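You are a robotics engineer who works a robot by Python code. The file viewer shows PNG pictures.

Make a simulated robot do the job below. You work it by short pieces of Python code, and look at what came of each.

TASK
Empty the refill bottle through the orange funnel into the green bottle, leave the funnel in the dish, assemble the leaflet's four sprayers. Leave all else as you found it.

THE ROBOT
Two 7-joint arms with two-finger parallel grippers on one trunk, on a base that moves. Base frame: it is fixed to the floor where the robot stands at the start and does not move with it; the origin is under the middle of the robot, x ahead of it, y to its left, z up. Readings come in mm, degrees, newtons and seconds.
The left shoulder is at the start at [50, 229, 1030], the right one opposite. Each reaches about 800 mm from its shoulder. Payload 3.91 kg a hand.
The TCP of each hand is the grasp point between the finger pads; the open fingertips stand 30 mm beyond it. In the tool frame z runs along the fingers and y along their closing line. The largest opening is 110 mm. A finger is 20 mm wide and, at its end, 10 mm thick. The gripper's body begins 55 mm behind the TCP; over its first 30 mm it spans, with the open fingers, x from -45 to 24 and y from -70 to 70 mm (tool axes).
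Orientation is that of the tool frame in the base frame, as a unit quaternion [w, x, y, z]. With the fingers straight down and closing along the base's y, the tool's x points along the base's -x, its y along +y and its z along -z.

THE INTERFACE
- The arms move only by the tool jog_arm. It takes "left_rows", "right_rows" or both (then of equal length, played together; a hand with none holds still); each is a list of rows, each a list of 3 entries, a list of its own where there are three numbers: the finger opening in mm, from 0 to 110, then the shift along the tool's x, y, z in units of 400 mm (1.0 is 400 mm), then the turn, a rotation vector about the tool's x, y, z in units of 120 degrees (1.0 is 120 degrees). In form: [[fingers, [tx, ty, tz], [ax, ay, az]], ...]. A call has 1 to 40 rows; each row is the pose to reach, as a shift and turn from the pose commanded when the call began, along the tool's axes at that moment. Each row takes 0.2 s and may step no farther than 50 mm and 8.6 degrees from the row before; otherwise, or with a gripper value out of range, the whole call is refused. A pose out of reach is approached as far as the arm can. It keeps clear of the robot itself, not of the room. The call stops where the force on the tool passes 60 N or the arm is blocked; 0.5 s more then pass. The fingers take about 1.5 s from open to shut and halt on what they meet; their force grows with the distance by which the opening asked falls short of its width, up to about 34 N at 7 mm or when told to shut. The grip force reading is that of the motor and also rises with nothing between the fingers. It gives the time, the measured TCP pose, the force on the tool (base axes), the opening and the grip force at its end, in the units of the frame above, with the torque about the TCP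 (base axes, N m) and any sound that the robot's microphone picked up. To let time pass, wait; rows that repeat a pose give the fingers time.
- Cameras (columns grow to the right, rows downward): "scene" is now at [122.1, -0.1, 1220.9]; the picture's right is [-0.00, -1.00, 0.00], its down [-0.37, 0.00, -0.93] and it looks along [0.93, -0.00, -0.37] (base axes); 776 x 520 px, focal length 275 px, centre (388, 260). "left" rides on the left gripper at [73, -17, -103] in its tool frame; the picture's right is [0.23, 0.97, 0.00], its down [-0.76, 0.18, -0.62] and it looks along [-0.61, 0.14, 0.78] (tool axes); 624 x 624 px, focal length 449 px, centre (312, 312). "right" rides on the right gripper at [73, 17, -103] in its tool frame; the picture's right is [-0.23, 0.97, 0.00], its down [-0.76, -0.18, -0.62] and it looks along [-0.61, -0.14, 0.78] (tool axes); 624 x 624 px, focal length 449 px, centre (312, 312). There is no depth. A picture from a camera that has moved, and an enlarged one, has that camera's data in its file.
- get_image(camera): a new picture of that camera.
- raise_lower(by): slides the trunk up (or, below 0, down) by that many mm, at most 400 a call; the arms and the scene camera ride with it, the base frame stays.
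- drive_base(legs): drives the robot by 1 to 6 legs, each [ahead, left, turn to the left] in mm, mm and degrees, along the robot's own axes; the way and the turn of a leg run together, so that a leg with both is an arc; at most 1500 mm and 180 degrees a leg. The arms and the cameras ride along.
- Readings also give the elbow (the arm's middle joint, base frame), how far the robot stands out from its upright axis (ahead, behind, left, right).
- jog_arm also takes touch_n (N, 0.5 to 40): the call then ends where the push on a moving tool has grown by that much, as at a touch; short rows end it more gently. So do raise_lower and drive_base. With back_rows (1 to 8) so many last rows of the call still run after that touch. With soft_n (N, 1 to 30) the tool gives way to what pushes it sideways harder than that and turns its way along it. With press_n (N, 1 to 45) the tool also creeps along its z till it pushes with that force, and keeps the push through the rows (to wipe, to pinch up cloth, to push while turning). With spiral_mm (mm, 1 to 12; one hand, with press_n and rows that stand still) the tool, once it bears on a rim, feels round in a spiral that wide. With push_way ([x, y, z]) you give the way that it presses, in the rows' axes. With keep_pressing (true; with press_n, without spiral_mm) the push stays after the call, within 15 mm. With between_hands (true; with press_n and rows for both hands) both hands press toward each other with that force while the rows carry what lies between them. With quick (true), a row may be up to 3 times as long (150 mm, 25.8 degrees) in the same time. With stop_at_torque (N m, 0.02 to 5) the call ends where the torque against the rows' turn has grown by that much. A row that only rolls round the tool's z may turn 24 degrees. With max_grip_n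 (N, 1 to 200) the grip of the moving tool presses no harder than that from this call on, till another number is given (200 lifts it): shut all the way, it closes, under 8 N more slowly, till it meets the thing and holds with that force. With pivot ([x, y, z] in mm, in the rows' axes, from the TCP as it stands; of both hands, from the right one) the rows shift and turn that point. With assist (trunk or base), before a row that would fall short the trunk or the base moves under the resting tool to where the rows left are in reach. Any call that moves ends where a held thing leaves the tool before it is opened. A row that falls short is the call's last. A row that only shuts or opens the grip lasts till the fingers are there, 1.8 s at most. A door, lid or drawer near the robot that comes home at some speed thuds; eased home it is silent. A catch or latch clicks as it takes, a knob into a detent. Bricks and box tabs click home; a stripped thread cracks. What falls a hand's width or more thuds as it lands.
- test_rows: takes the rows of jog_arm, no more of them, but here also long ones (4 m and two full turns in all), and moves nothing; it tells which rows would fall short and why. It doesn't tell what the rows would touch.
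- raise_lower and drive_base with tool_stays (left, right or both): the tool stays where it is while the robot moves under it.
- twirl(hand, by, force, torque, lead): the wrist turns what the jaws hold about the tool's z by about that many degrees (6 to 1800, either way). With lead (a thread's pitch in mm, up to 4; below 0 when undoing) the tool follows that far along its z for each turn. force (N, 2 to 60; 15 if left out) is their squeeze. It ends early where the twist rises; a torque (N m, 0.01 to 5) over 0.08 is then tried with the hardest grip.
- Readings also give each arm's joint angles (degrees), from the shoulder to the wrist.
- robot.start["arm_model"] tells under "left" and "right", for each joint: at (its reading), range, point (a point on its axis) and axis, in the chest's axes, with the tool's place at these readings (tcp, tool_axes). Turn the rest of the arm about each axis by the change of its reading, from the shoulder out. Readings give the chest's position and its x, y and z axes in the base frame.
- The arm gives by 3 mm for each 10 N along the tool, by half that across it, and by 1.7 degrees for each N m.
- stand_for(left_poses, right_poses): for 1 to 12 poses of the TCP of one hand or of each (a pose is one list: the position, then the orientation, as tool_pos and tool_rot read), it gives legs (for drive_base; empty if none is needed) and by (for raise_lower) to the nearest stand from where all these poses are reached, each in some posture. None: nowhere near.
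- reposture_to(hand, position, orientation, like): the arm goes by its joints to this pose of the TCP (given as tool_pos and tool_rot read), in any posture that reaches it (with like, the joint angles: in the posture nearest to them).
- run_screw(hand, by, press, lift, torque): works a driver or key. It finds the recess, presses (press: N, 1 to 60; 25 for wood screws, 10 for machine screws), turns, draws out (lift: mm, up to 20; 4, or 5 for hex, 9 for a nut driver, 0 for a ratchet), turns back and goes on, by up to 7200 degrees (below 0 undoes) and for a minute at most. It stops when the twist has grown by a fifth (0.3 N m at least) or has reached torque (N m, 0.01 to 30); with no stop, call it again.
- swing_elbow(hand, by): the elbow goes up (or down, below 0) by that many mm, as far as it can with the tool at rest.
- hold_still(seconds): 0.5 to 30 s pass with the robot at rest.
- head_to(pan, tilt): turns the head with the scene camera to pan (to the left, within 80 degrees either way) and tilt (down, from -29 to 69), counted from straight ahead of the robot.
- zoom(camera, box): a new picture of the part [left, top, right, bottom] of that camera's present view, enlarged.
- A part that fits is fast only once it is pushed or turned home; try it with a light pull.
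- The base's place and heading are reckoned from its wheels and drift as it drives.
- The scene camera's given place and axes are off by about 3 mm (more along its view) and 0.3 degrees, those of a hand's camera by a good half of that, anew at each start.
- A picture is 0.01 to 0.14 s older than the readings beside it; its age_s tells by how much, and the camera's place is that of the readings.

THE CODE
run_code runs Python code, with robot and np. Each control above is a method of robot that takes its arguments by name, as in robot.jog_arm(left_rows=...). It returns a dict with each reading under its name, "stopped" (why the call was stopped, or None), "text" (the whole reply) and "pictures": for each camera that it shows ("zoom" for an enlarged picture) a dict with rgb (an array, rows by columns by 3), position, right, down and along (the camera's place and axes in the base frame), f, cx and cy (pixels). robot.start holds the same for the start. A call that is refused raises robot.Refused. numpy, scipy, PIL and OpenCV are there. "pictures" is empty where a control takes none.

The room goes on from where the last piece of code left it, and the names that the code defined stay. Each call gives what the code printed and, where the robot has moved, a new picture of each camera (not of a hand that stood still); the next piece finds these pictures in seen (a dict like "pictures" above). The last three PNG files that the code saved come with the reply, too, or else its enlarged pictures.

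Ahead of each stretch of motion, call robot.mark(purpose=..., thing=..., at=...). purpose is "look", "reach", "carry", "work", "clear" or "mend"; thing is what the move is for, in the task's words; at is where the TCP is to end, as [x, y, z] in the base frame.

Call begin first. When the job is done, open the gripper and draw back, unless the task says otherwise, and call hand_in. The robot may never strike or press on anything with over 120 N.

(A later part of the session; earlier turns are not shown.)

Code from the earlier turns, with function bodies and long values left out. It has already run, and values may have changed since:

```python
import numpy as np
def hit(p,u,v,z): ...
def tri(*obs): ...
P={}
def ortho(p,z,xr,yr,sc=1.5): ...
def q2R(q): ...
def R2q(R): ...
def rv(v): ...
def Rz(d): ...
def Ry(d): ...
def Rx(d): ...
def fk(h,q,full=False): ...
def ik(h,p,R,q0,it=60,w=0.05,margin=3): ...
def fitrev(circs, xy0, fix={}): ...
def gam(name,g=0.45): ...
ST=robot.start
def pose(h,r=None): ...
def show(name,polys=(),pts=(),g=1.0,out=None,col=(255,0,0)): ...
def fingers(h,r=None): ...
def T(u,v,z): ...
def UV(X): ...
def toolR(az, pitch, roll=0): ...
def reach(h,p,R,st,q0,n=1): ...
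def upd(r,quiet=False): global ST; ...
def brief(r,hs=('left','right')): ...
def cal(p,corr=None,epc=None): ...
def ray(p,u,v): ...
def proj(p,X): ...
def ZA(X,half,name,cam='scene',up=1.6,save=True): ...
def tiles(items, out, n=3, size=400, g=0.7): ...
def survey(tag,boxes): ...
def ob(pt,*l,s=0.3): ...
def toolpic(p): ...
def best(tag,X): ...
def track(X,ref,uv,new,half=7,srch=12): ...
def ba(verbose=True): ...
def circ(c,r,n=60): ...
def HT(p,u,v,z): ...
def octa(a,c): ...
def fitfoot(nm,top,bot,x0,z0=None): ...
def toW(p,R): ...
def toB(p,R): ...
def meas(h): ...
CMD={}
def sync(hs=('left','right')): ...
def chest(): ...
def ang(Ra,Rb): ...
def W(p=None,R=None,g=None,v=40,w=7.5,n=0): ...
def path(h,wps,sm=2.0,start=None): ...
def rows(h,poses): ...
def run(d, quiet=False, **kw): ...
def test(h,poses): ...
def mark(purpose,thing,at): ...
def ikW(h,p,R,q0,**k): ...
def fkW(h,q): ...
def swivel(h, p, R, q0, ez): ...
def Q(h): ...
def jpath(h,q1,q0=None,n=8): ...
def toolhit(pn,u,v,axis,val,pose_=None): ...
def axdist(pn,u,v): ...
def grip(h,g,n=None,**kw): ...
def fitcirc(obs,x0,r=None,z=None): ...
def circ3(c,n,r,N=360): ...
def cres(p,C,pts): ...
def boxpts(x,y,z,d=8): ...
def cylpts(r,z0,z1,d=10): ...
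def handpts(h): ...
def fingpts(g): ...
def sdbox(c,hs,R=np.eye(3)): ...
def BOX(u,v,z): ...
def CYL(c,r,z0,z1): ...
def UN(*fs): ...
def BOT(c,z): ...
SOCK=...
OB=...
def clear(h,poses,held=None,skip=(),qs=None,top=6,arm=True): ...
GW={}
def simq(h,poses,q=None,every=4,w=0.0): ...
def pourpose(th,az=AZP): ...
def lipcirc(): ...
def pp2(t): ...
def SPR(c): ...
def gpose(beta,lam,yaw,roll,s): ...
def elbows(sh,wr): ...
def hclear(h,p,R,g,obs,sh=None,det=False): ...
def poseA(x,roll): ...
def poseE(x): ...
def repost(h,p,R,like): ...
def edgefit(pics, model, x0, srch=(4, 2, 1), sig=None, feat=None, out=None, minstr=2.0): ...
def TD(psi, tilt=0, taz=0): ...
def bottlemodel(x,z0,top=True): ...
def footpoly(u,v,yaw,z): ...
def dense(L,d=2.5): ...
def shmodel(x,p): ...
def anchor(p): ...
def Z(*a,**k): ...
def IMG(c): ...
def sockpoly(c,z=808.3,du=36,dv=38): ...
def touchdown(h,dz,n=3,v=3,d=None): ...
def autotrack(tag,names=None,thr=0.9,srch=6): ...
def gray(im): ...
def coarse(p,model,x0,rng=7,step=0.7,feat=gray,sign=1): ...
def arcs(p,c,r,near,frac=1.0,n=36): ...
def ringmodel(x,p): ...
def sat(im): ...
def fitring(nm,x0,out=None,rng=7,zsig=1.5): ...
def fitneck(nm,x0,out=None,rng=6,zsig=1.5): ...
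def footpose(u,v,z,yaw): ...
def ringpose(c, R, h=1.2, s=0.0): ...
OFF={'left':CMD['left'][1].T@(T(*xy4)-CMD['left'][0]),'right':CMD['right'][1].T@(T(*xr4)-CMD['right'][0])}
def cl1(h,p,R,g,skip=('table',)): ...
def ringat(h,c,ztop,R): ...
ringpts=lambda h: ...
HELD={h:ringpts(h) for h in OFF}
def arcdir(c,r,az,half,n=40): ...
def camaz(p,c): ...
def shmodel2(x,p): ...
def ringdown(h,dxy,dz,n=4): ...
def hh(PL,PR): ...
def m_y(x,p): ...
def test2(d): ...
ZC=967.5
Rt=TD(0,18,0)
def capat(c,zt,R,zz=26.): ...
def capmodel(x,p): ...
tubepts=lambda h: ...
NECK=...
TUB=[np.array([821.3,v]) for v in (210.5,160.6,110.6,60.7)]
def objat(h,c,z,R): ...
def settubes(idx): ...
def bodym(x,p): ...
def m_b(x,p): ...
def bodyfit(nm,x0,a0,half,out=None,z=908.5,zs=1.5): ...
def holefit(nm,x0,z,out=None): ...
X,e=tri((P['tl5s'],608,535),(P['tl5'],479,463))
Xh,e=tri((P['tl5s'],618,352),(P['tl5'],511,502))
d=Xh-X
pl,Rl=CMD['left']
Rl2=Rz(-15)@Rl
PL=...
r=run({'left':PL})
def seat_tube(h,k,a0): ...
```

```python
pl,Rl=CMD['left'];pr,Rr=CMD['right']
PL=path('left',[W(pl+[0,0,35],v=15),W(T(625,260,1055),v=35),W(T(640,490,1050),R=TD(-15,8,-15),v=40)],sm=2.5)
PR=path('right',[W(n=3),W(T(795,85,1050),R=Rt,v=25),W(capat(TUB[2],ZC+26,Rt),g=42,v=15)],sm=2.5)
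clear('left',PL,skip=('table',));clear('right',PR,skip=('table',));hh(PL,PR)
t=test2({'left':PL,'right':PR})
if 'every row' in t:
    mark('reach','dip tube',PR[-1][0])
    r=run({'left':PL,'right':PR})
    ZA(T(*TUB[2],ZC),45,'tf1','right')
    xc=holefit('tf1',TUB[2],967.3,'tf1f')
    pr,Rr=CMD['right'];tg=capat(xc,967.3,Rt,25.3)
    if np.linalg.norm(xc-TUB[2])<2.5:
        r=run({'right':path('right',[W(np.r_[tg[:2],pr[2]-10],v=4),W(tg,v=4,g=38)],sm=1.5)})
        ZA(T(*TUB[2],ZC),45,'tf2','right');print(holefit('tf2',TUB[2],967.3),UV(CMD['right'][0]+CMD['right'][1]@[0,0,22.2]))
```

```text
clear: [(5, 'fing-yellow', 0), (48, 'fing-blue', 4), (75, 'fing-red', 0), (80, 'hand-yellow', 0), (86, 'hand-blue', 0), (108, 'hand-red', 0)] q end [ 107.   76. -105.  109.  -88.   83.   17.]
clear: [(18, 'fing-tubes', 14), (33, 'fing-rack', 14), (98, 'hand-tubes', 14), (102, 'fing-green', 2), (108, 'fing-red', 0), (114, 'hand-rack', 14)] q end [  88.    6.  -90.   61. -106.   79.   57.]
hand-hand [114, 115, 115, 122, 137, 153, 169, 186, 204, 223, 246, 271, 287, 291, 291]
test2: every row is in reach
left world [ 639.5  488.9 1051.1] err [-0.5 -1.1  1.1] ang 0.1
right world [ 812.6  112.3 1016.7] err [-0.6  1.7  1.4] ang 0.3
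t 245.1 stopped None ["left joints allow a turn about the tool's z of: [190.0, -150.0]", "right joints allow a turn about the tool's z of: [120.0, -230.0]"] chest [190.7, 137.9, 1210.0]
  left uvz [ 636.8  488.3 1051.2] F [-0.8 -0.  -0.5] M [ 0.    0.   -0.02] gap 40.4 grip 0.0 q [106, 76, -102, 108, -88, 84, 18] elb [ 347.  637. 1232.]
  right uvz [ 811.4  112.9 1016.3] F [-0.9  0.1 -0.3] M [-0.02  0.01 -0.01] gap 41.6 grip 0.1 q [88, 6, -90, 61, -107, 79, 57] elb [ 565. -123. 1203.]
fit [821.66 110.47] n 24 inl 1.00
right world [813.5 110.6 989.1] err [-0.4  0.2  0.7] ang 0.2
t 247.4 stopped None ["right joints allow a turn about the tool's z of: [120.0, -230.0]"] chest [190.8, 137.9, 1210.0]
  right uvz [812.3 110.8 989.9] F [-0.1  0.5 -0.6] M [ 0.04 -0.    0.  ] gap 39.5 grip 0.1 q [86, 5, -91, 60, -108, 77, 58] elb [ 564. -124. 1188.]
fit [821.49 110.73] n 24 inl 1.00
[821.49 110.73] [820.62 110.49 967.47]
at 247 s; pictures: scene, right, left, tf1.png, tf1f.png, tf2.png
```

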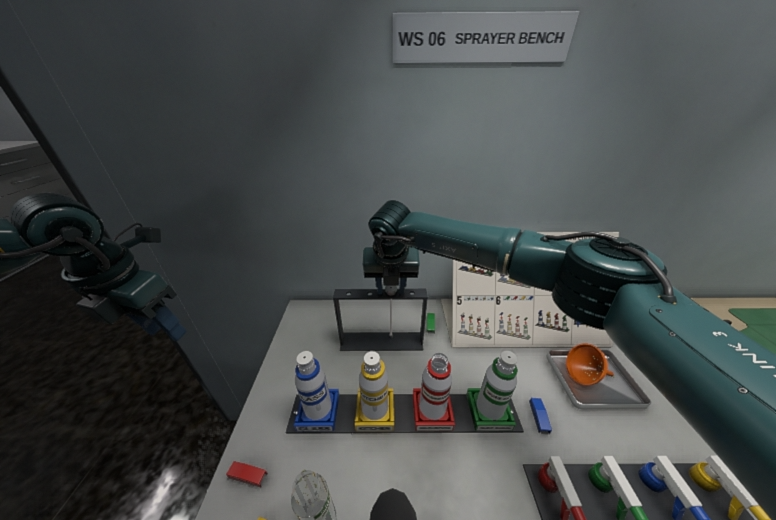

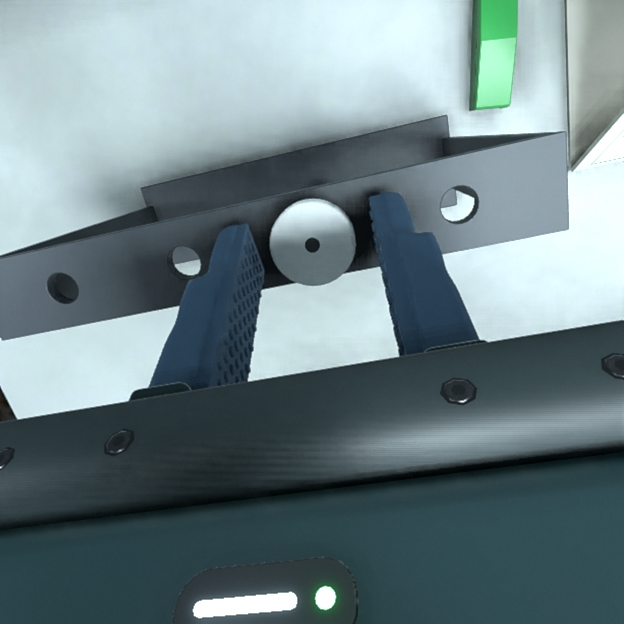

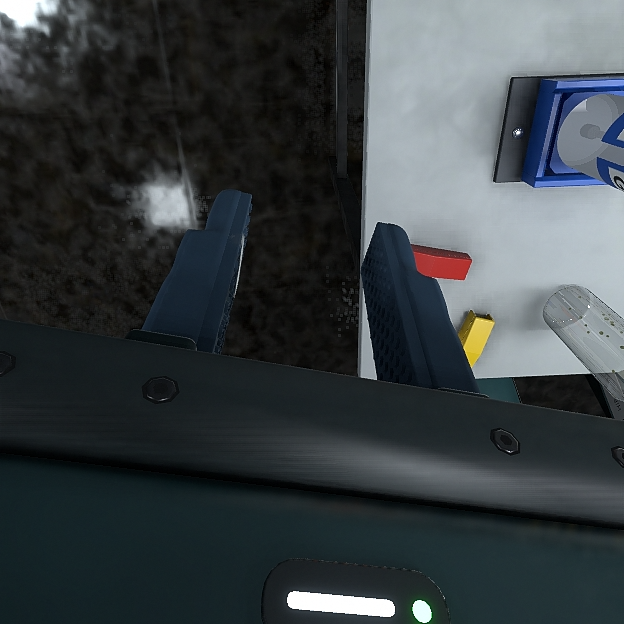

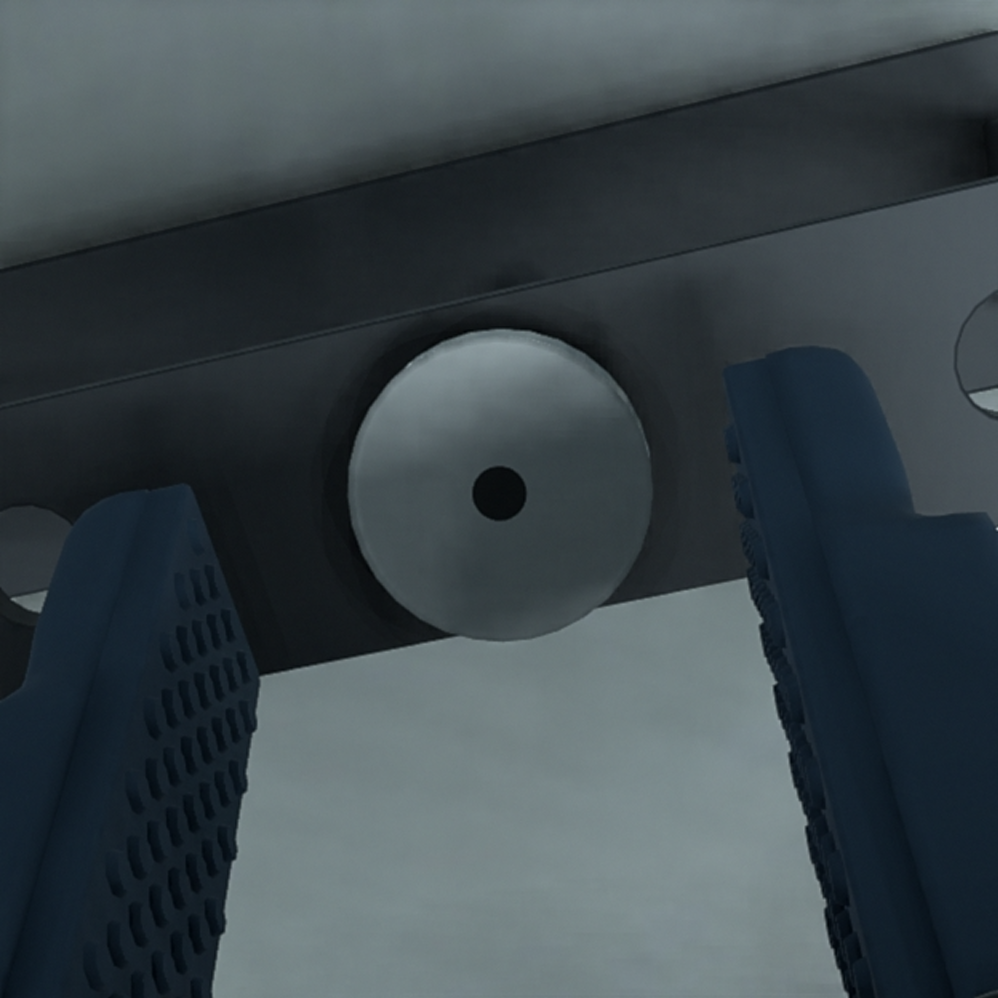

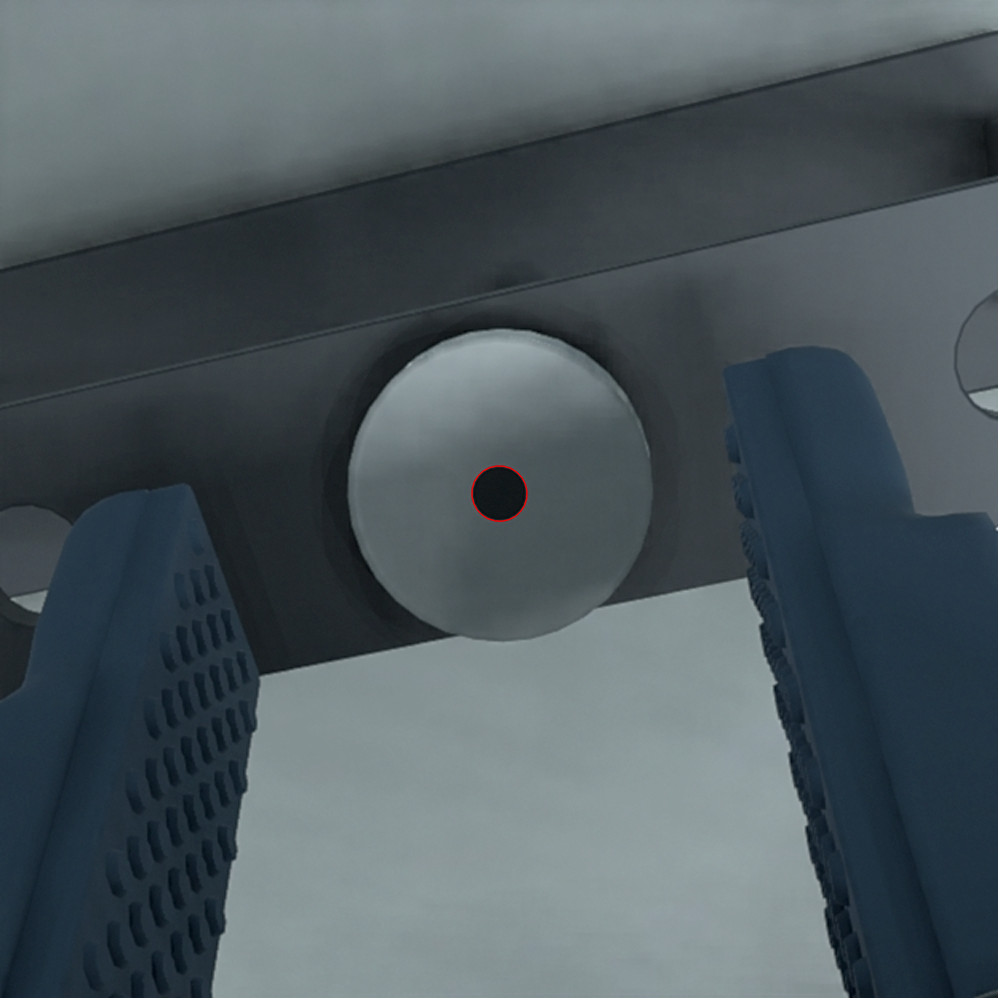

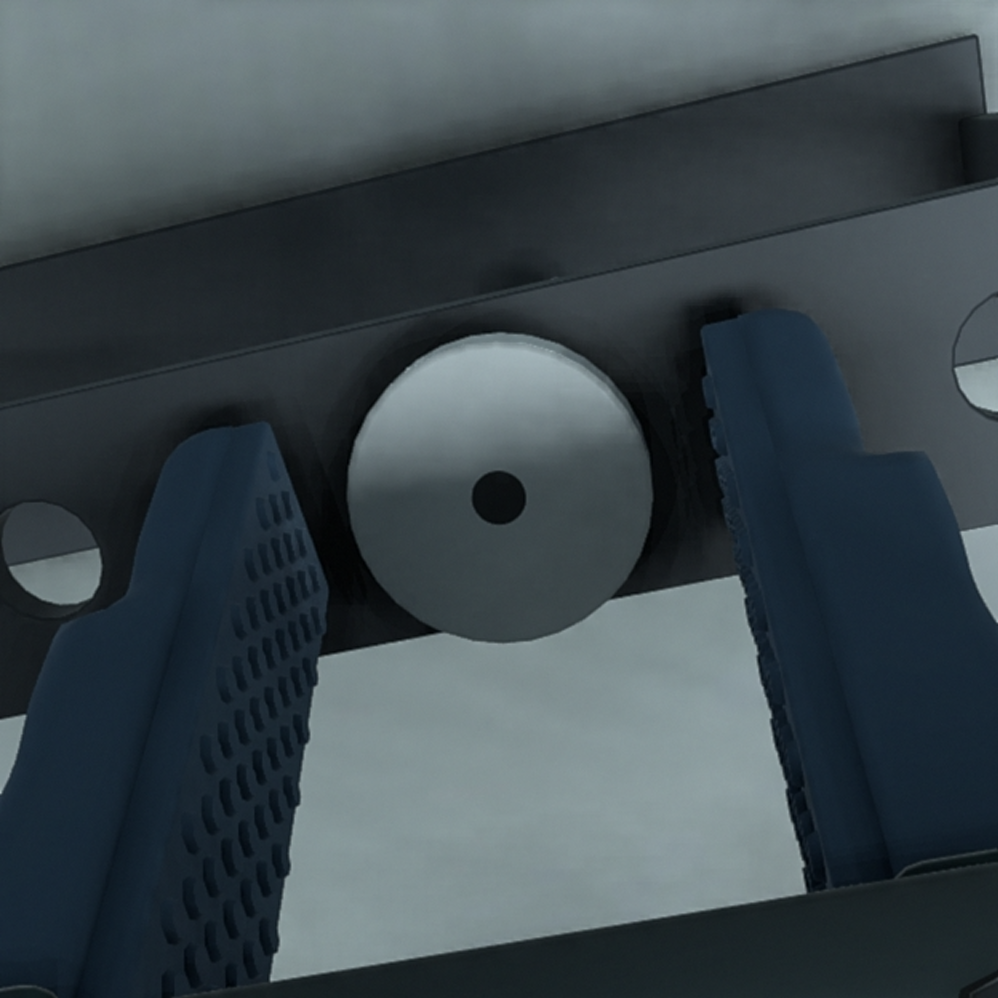

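```python
mark('reach','dip tube',CMD['right'][0])
grip('right',0,14)
ZA(T(*TUB[2],ZC),40,'tf3','right');xc3=holefit('tf3',TUB[2],967.3)
OFF['right']=CMD['right'][1].T@(T(xc3[0],xc3[1],967.3)-CMD['right'][0]);print(OFF['right'])
HELD['right']=tubepts('right');GW['right']=27
pr,Rr=CMD['right']
if 24<ST['right_finger_gap']<28:
    PR=path('right',[W(pr+[0,0,15],v=8),W(pr+[0,0,122],v=22)],sm=2)
    mark('carry','dip tube',PR[-1][0])
    r=run({'right':PR})
ZA(T(*TUB[2],945),40,'tl7s','scene');ZA(T(*TUB[2],951),40,'tl7','right')
```

```text
right world [813.9 109.8 989.6] err [ 0.2 -0.8  1. ] ang 0.2
t 248.8 stopped None ["right joints allow a turn about the tool's z of: [120.0, -230.0]"] chest [190.8, 137.9, 1210.0]
  right uvz [812.4 109.8 989.8] F [0.7 0.3 0.6] M [0.01 0.02 0.02] gap 25.5 grip 11.6 q [86, 5, -91, 60, -108, 77, 57] elb [ 564. -124. 1188.]
fit [820.71 110.38] n 24 inl 1.00
[-0.12 -0.13 22.66]
right world [ 813.4  109.4 1109.9] err [-0.3 -0.9 -0.9] ang 0.1
t 250.9 stopped None ["right joints allow a turn about the tool's z of: [120.0, -220.0]"] chest [190.8, 138.0, 1210.0]
  right uvz [ 811.7  109.2 1110.3] F [ 0.1  0.1 -0.2] M [-0.01 -0.01  0.  ] gap 25.5 grip 11.4 q [97, 4, -85, 58, -102, 87, 54] elb [ 562. -120. 1247.]
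at 251 s; pictures: scene, right, tf3.png, tl7s.png, tl7.png
```

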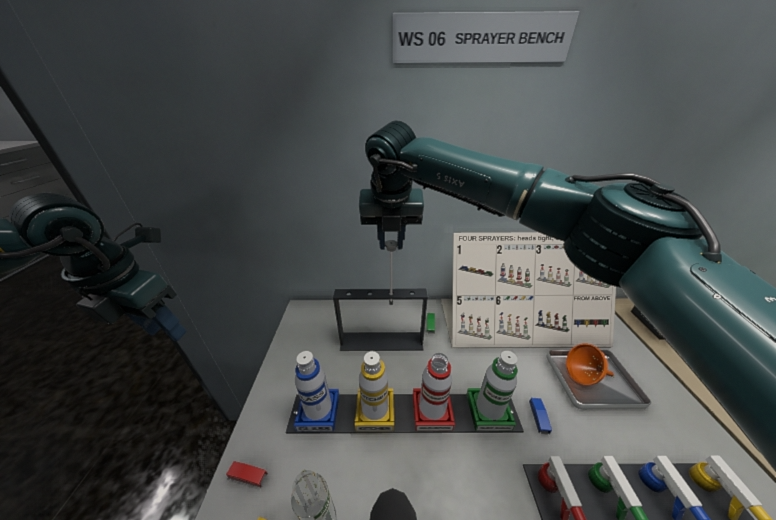

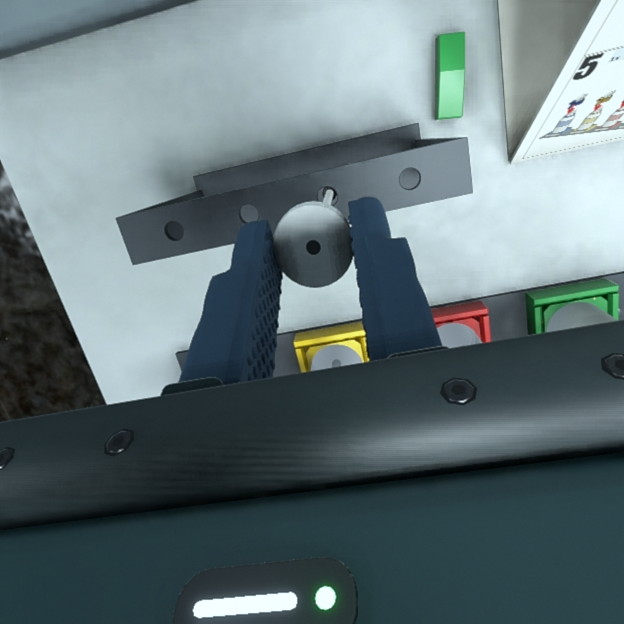

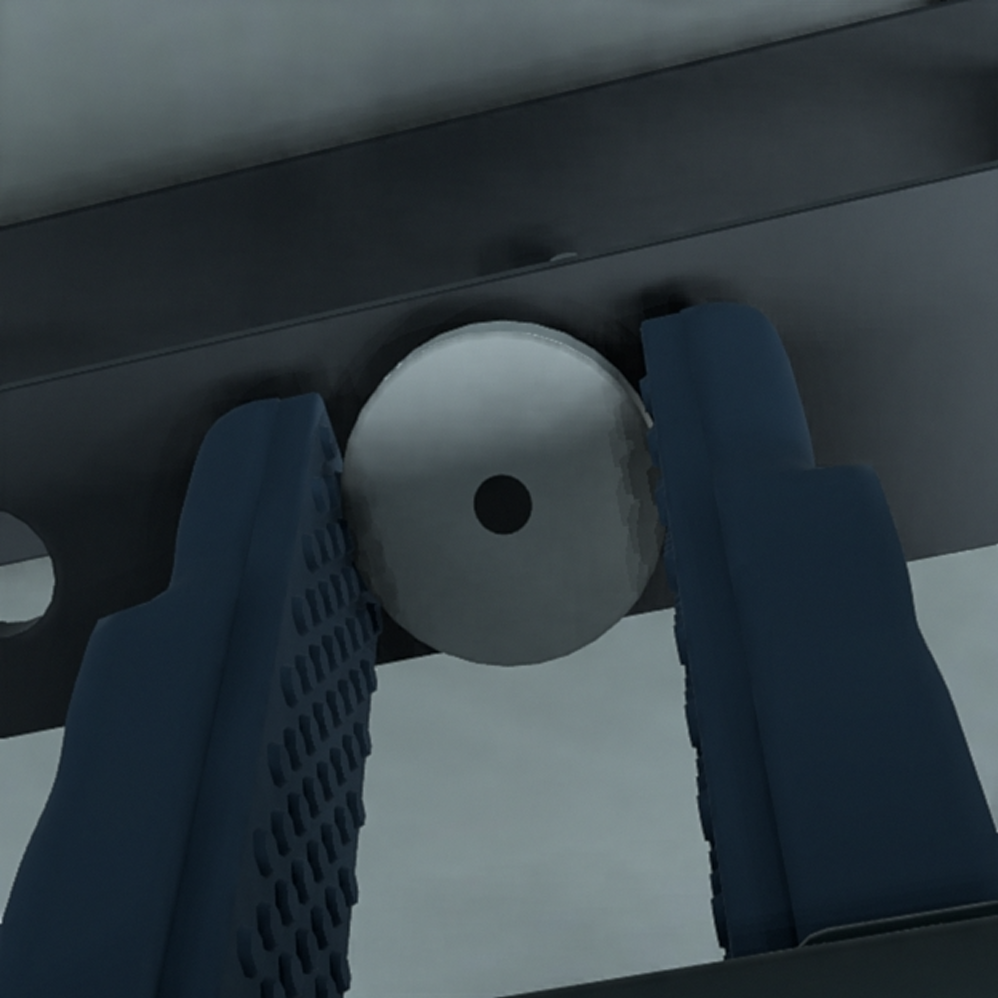

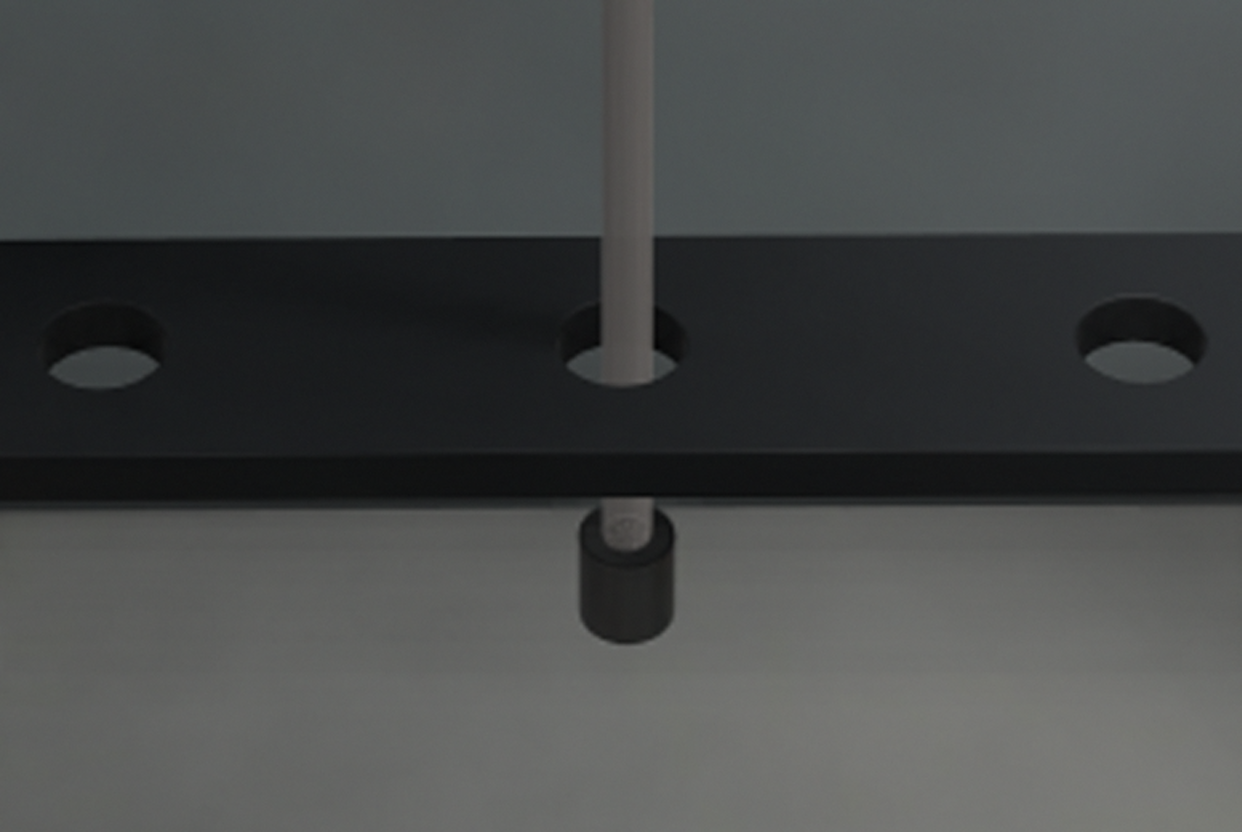

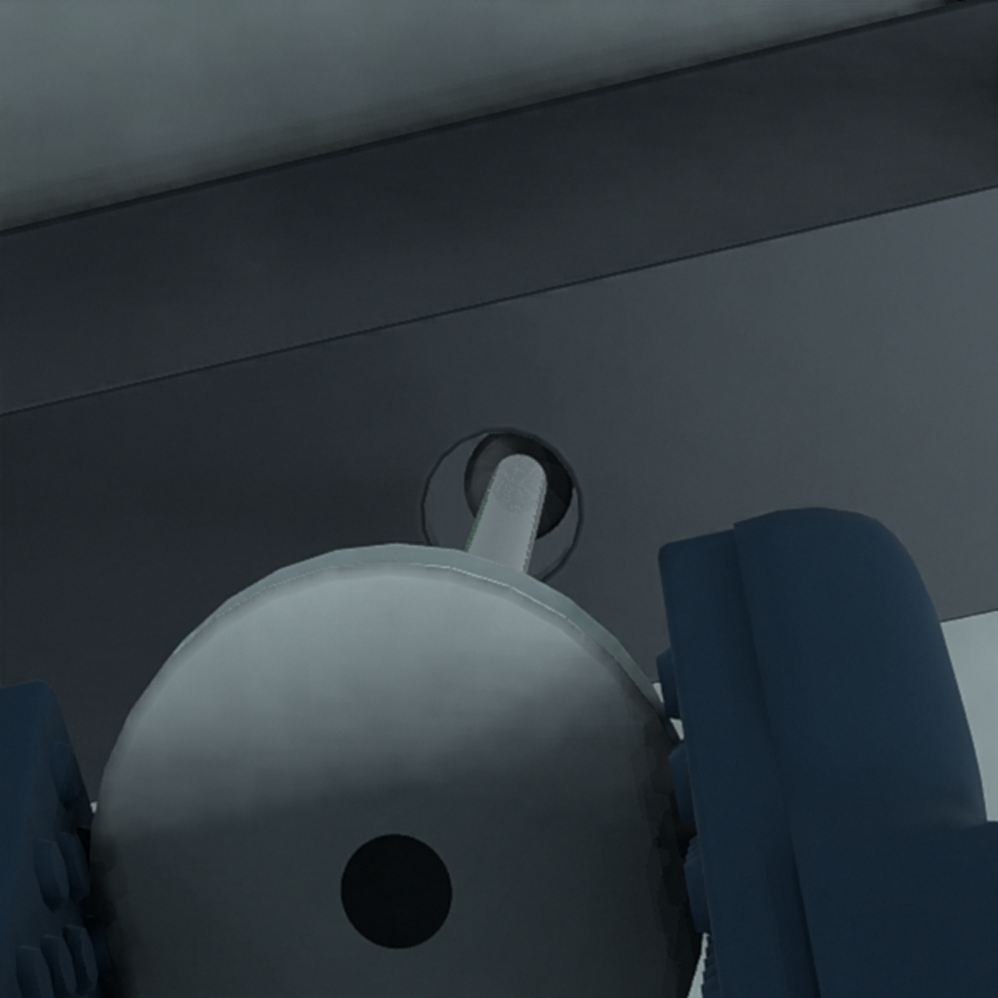

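```python
X,e=tri((P['tl7s'],627,535),(P['tl7'],519,481));Xh,e=tri((P['tl7s'],623,343),(P['tl7'],502,508))
d=Xh-X;d[2]=0;print(UV(d))
pr,Rr=CMD['right']
PR=path('right',[W(pr+d+[0,0,6],v=4),W(pr+d+[0,0,40],v=5)],sm=1)
mark('carry','dip tube',objat('right',NECK['red'],1143,Rr))
r=run({'right':PR},touch_n=2)
if not r['stopped']:
    pr,Rr=CMD['right'];settubes([])
    Rr2=Rz(15)@Rr
    PR=path('right',[W(pr+[0,0,24],v=14),W(objat('right',NECK['red'],1156,Rr2),R=Rr2,v=28),W(objat('right',NECK['red'],1143,Rr2),v=12)],sm=3)
    clear('right',PR,held=HELD['right'],skip=('table',))
    if 'every row' in test('right',PR):
        r=run({'right':PR})
        ZA(T(*NECK['red'],965),40,'tr1s','scene');ZA(T(*NECK['red'],950),45,'tr1','right')
        xn=bodyfit('tr1',NECK['red'],20,100,'tr1f',zs=0.3)
        print('cap',UV(CMD['right'][0]+CMD['right'][1]@OFF['right']))
```

```text
[0.64 0.43 0.  ]
right world [ 814.2  111.  1151.4] err [-0.1  0.6  0.8] ang 0.1
t 253.3 stopped None ["right joints allow a turn about the tool's z of: [120.0, -220.0]"] chest [190.8, 137.9, 1210.0]
  right uvz [ 813.2  111.2 1152.2] F [0.3 0.8 0.4] M [ 0.01 -0.    0.  ] gap 25.5 grip 11.8 q [100, 3, -84, 55, -100, 91, 51] elb [ 562. -111. 1269.]
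clear: [(9, 'held-rack', 0), (11, 'held-red', 13), (92, 'held-yellow', 8), (100, 'held-green', 12), (118, 'hand-wall', 1), (162, 'held-holder', 13)] q end [101.  35. -76. 116. -90.  97.  65.]
test: every row is in reach
right world [ 624.8   22.8 1163.8] err [ 0.8 -0.9 -0.7] ang 0.3
t 256.4 stopped None ["right joints allow a turn about the tool's z of: [100.0, -230.0]"] chest [190.8, 136.3, 1209.2]
  right uvz [ 623.8   21.9 1163.6] F [ 0.1 -0.  -0.4] M [ 0.    0.   -0.01] gap 25.5 grip 11.9 q [101, 36, -76, 116, -90, 97, 65] elb [ 514. -279. 1267.]
fit [630.73  24.9  908.6 ] n 59 inl 0.92
cap [ 630.88   25.34 1142.78]
at 256 s; pictures: scene, right, tr1s.png, tr1.png, tr1f.png
```

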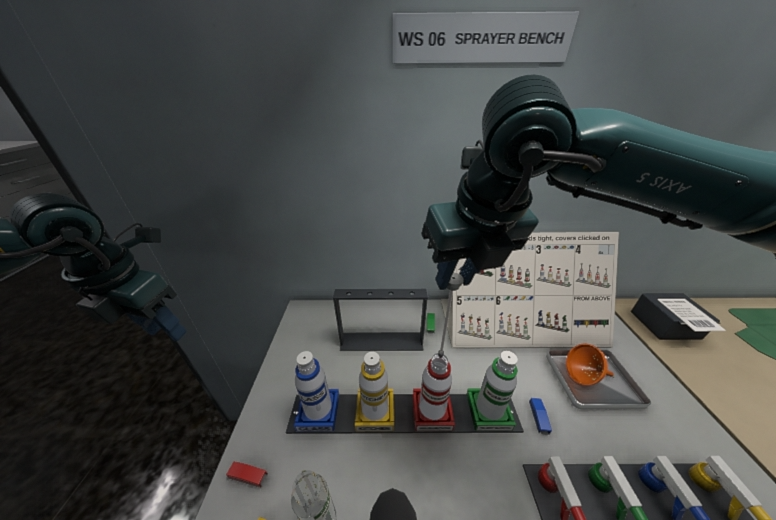

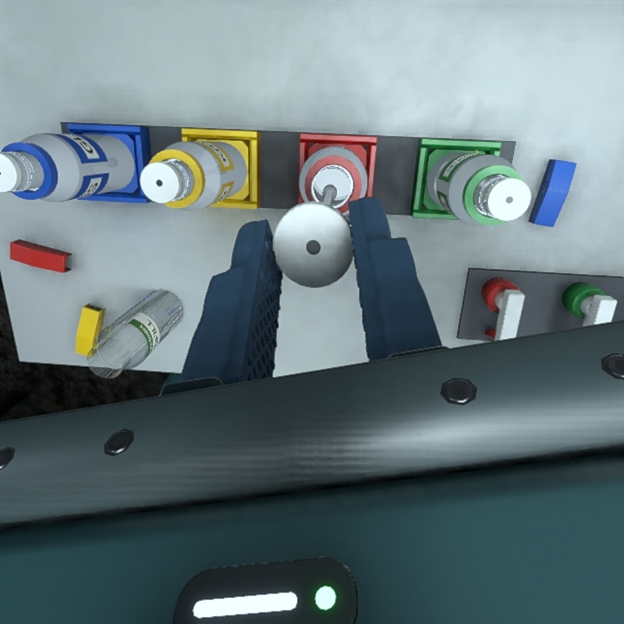

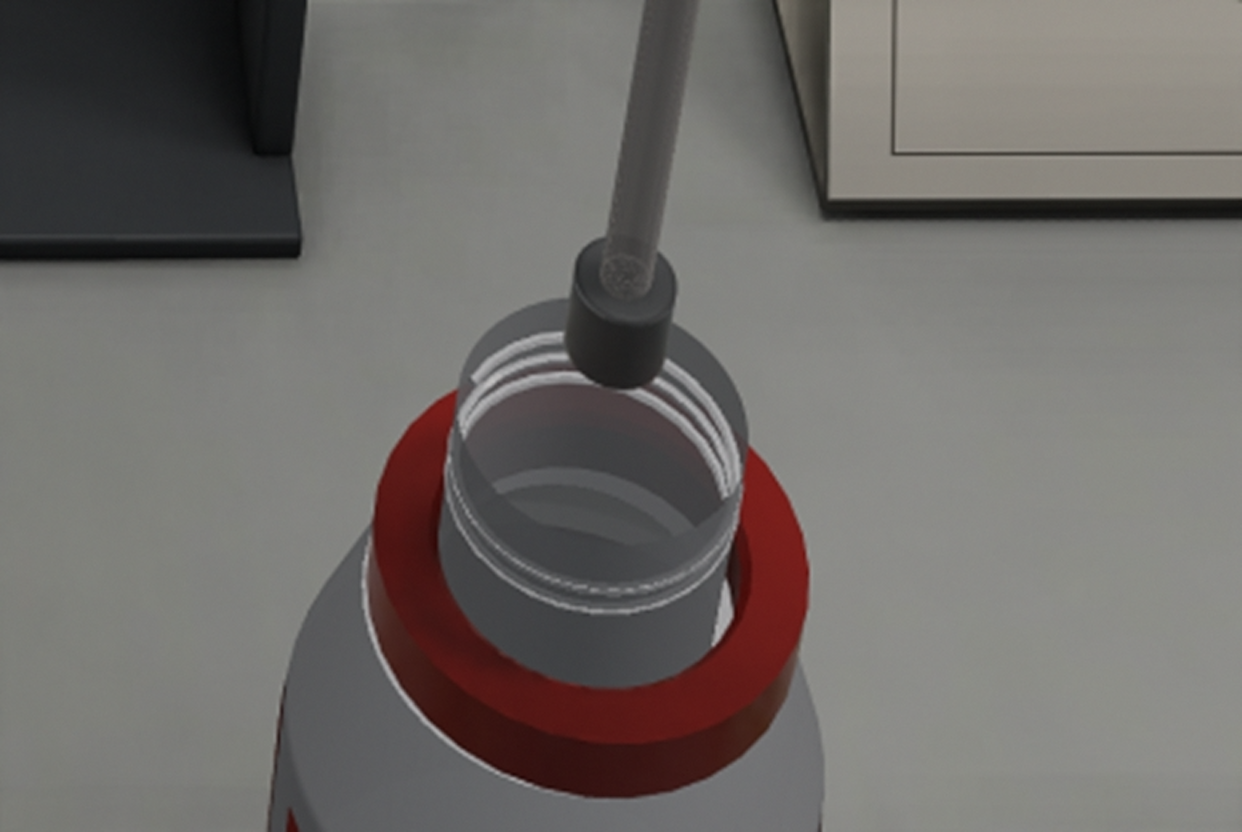

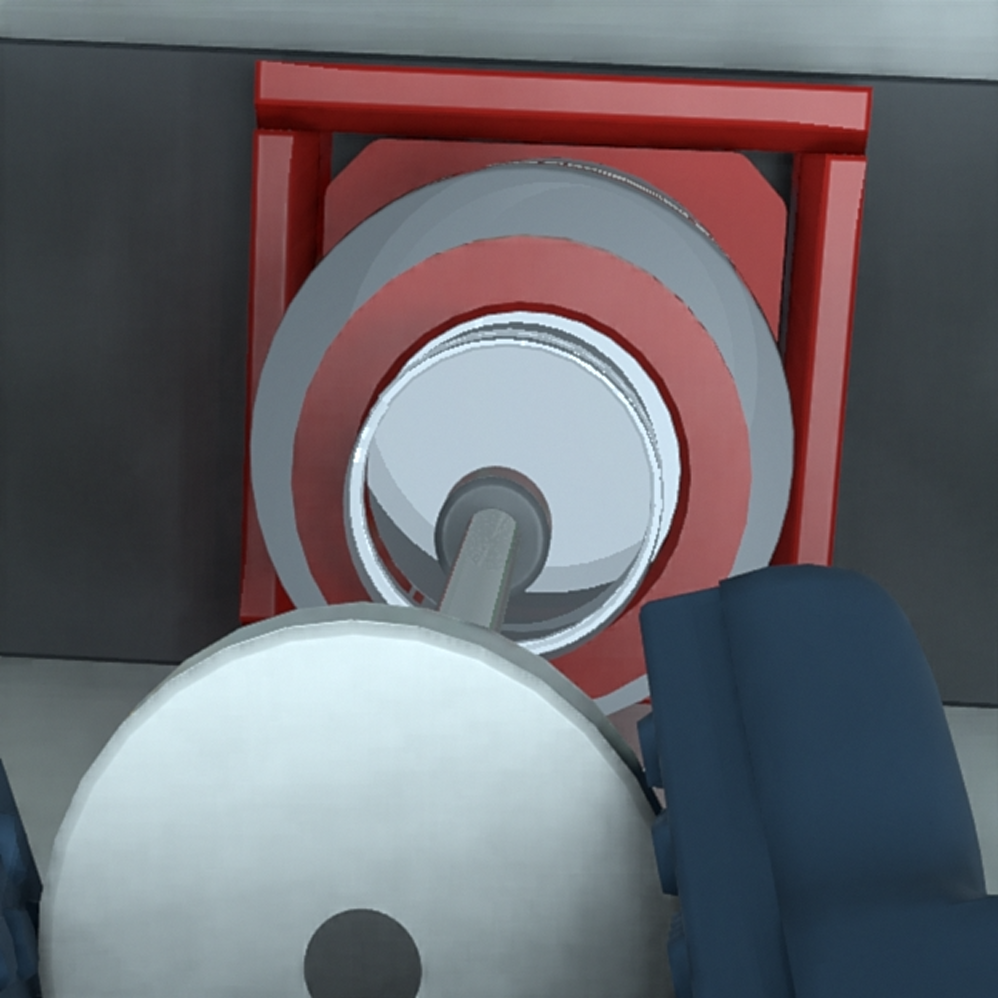

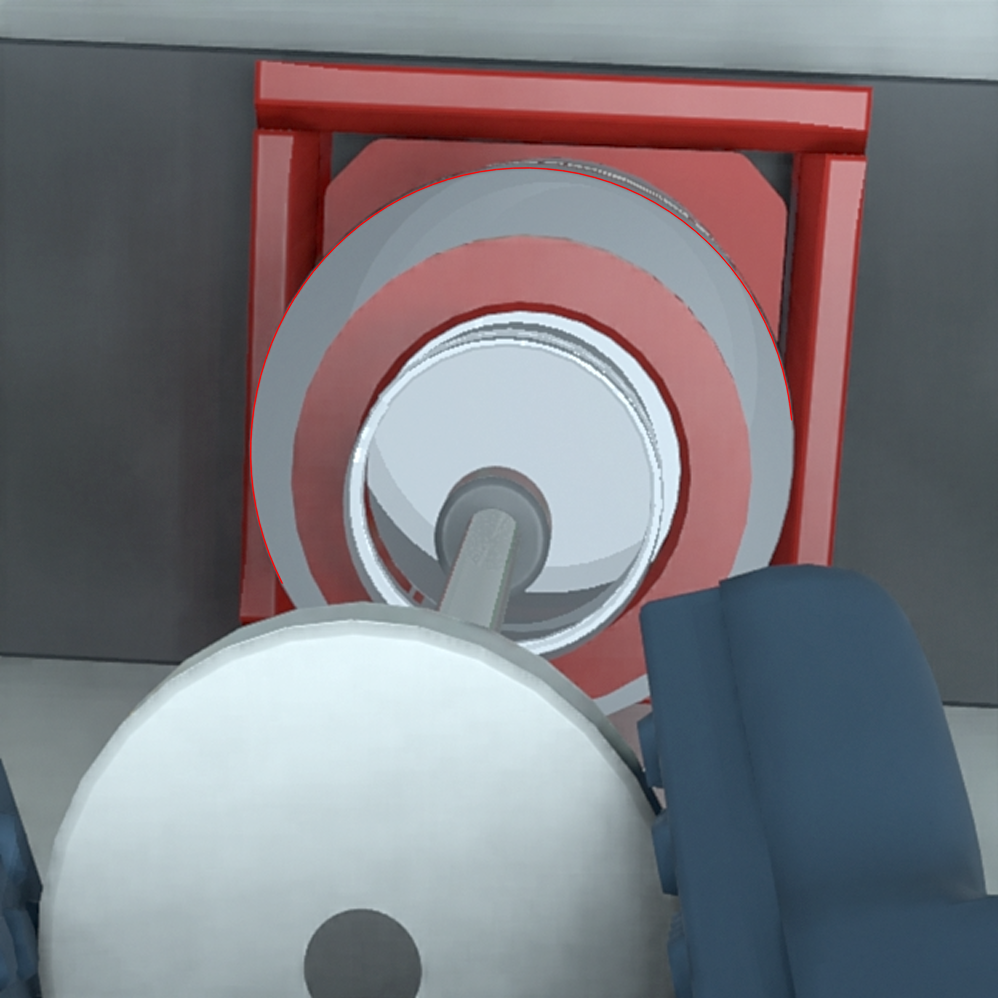

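```python
Z([520,440,650,520],'hs1','scene');Z([630,440,776,520],'hs2','scene')
ZA(T(500,-170,815),70,'hh1','right')
NECK['red']=np.array([630.7,25.4])
seat_tube('right','red',20)
```

```text
right world [ 623.7   23.3 1005.1] err [-0.3 -0.2 -0.5] ang 0.2
t 259.0 stopped None ["right joints allow a turn about the tool's z of: [120.0, -250.0]"] chest [191.0, 137.3, 1212.5]
  right uvz [ 622.1   22.6 1005. ] F [-0.8  1.2 -0.5] M [0.02 0.01 0.  ] gap 25.5 grip 10.8 q [84, 38, -89, 122, -112, 83, 70] elb [ 513. -285. 1188.]
fit [631.96  26.   909.  ] n 57 inl 0.96
cap [630.6   25.37 983.85] d [1.35 0.64]
right world [625.9  24.3 993. ] err [0.6 0.2 6.6] ang 0.3
t 261.1 stopped stopped in row 8 (right hand): the force on the tool changed by as much as was asked; the commanded pose now lies on the row's line, as far along as the tool got ["right joints allow a turn about the tool's z of: [120.0, -250.0]", "stopped in row 8 (right hand): the force on the tool changed by as much as was asked; the commanded pose now lies on the row's line, as far along as the tool got"] chest [190.8, 137.3, 1212.5]
  right uvz [624.3  23.9 993.6] F [-0.  -0.2  1.4] M [-0.01  0.01  0.03] gap 25.5 grip 11.4 q [83, 38, -90, 121, -114, 82, 70] elb [ 513. -285. 1181.]
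cap [632.63  26.26 971.45]
right world [625.6  24.1 993. ] err [-0.2 -0.2  0. ] ang 0.3
t 261.6 stopped None ["right joints allow a turn about the tool's z of: [120.0, -250.0]"] chest [190.9, 137.3, 1212.5]
  right uvz [624.3  23.8 993.5] F [-0.1  1.3  0. ] M [ 0.02 -0.   -0.03] gap 40.5 grip 0.1 q [83, 38, -90, 121, -114, 82, 70] elb [ 513. -285. 1181.]
at 262 s; pictures: scene, right, ts2f.png, ts4s.png, ts4.png
```

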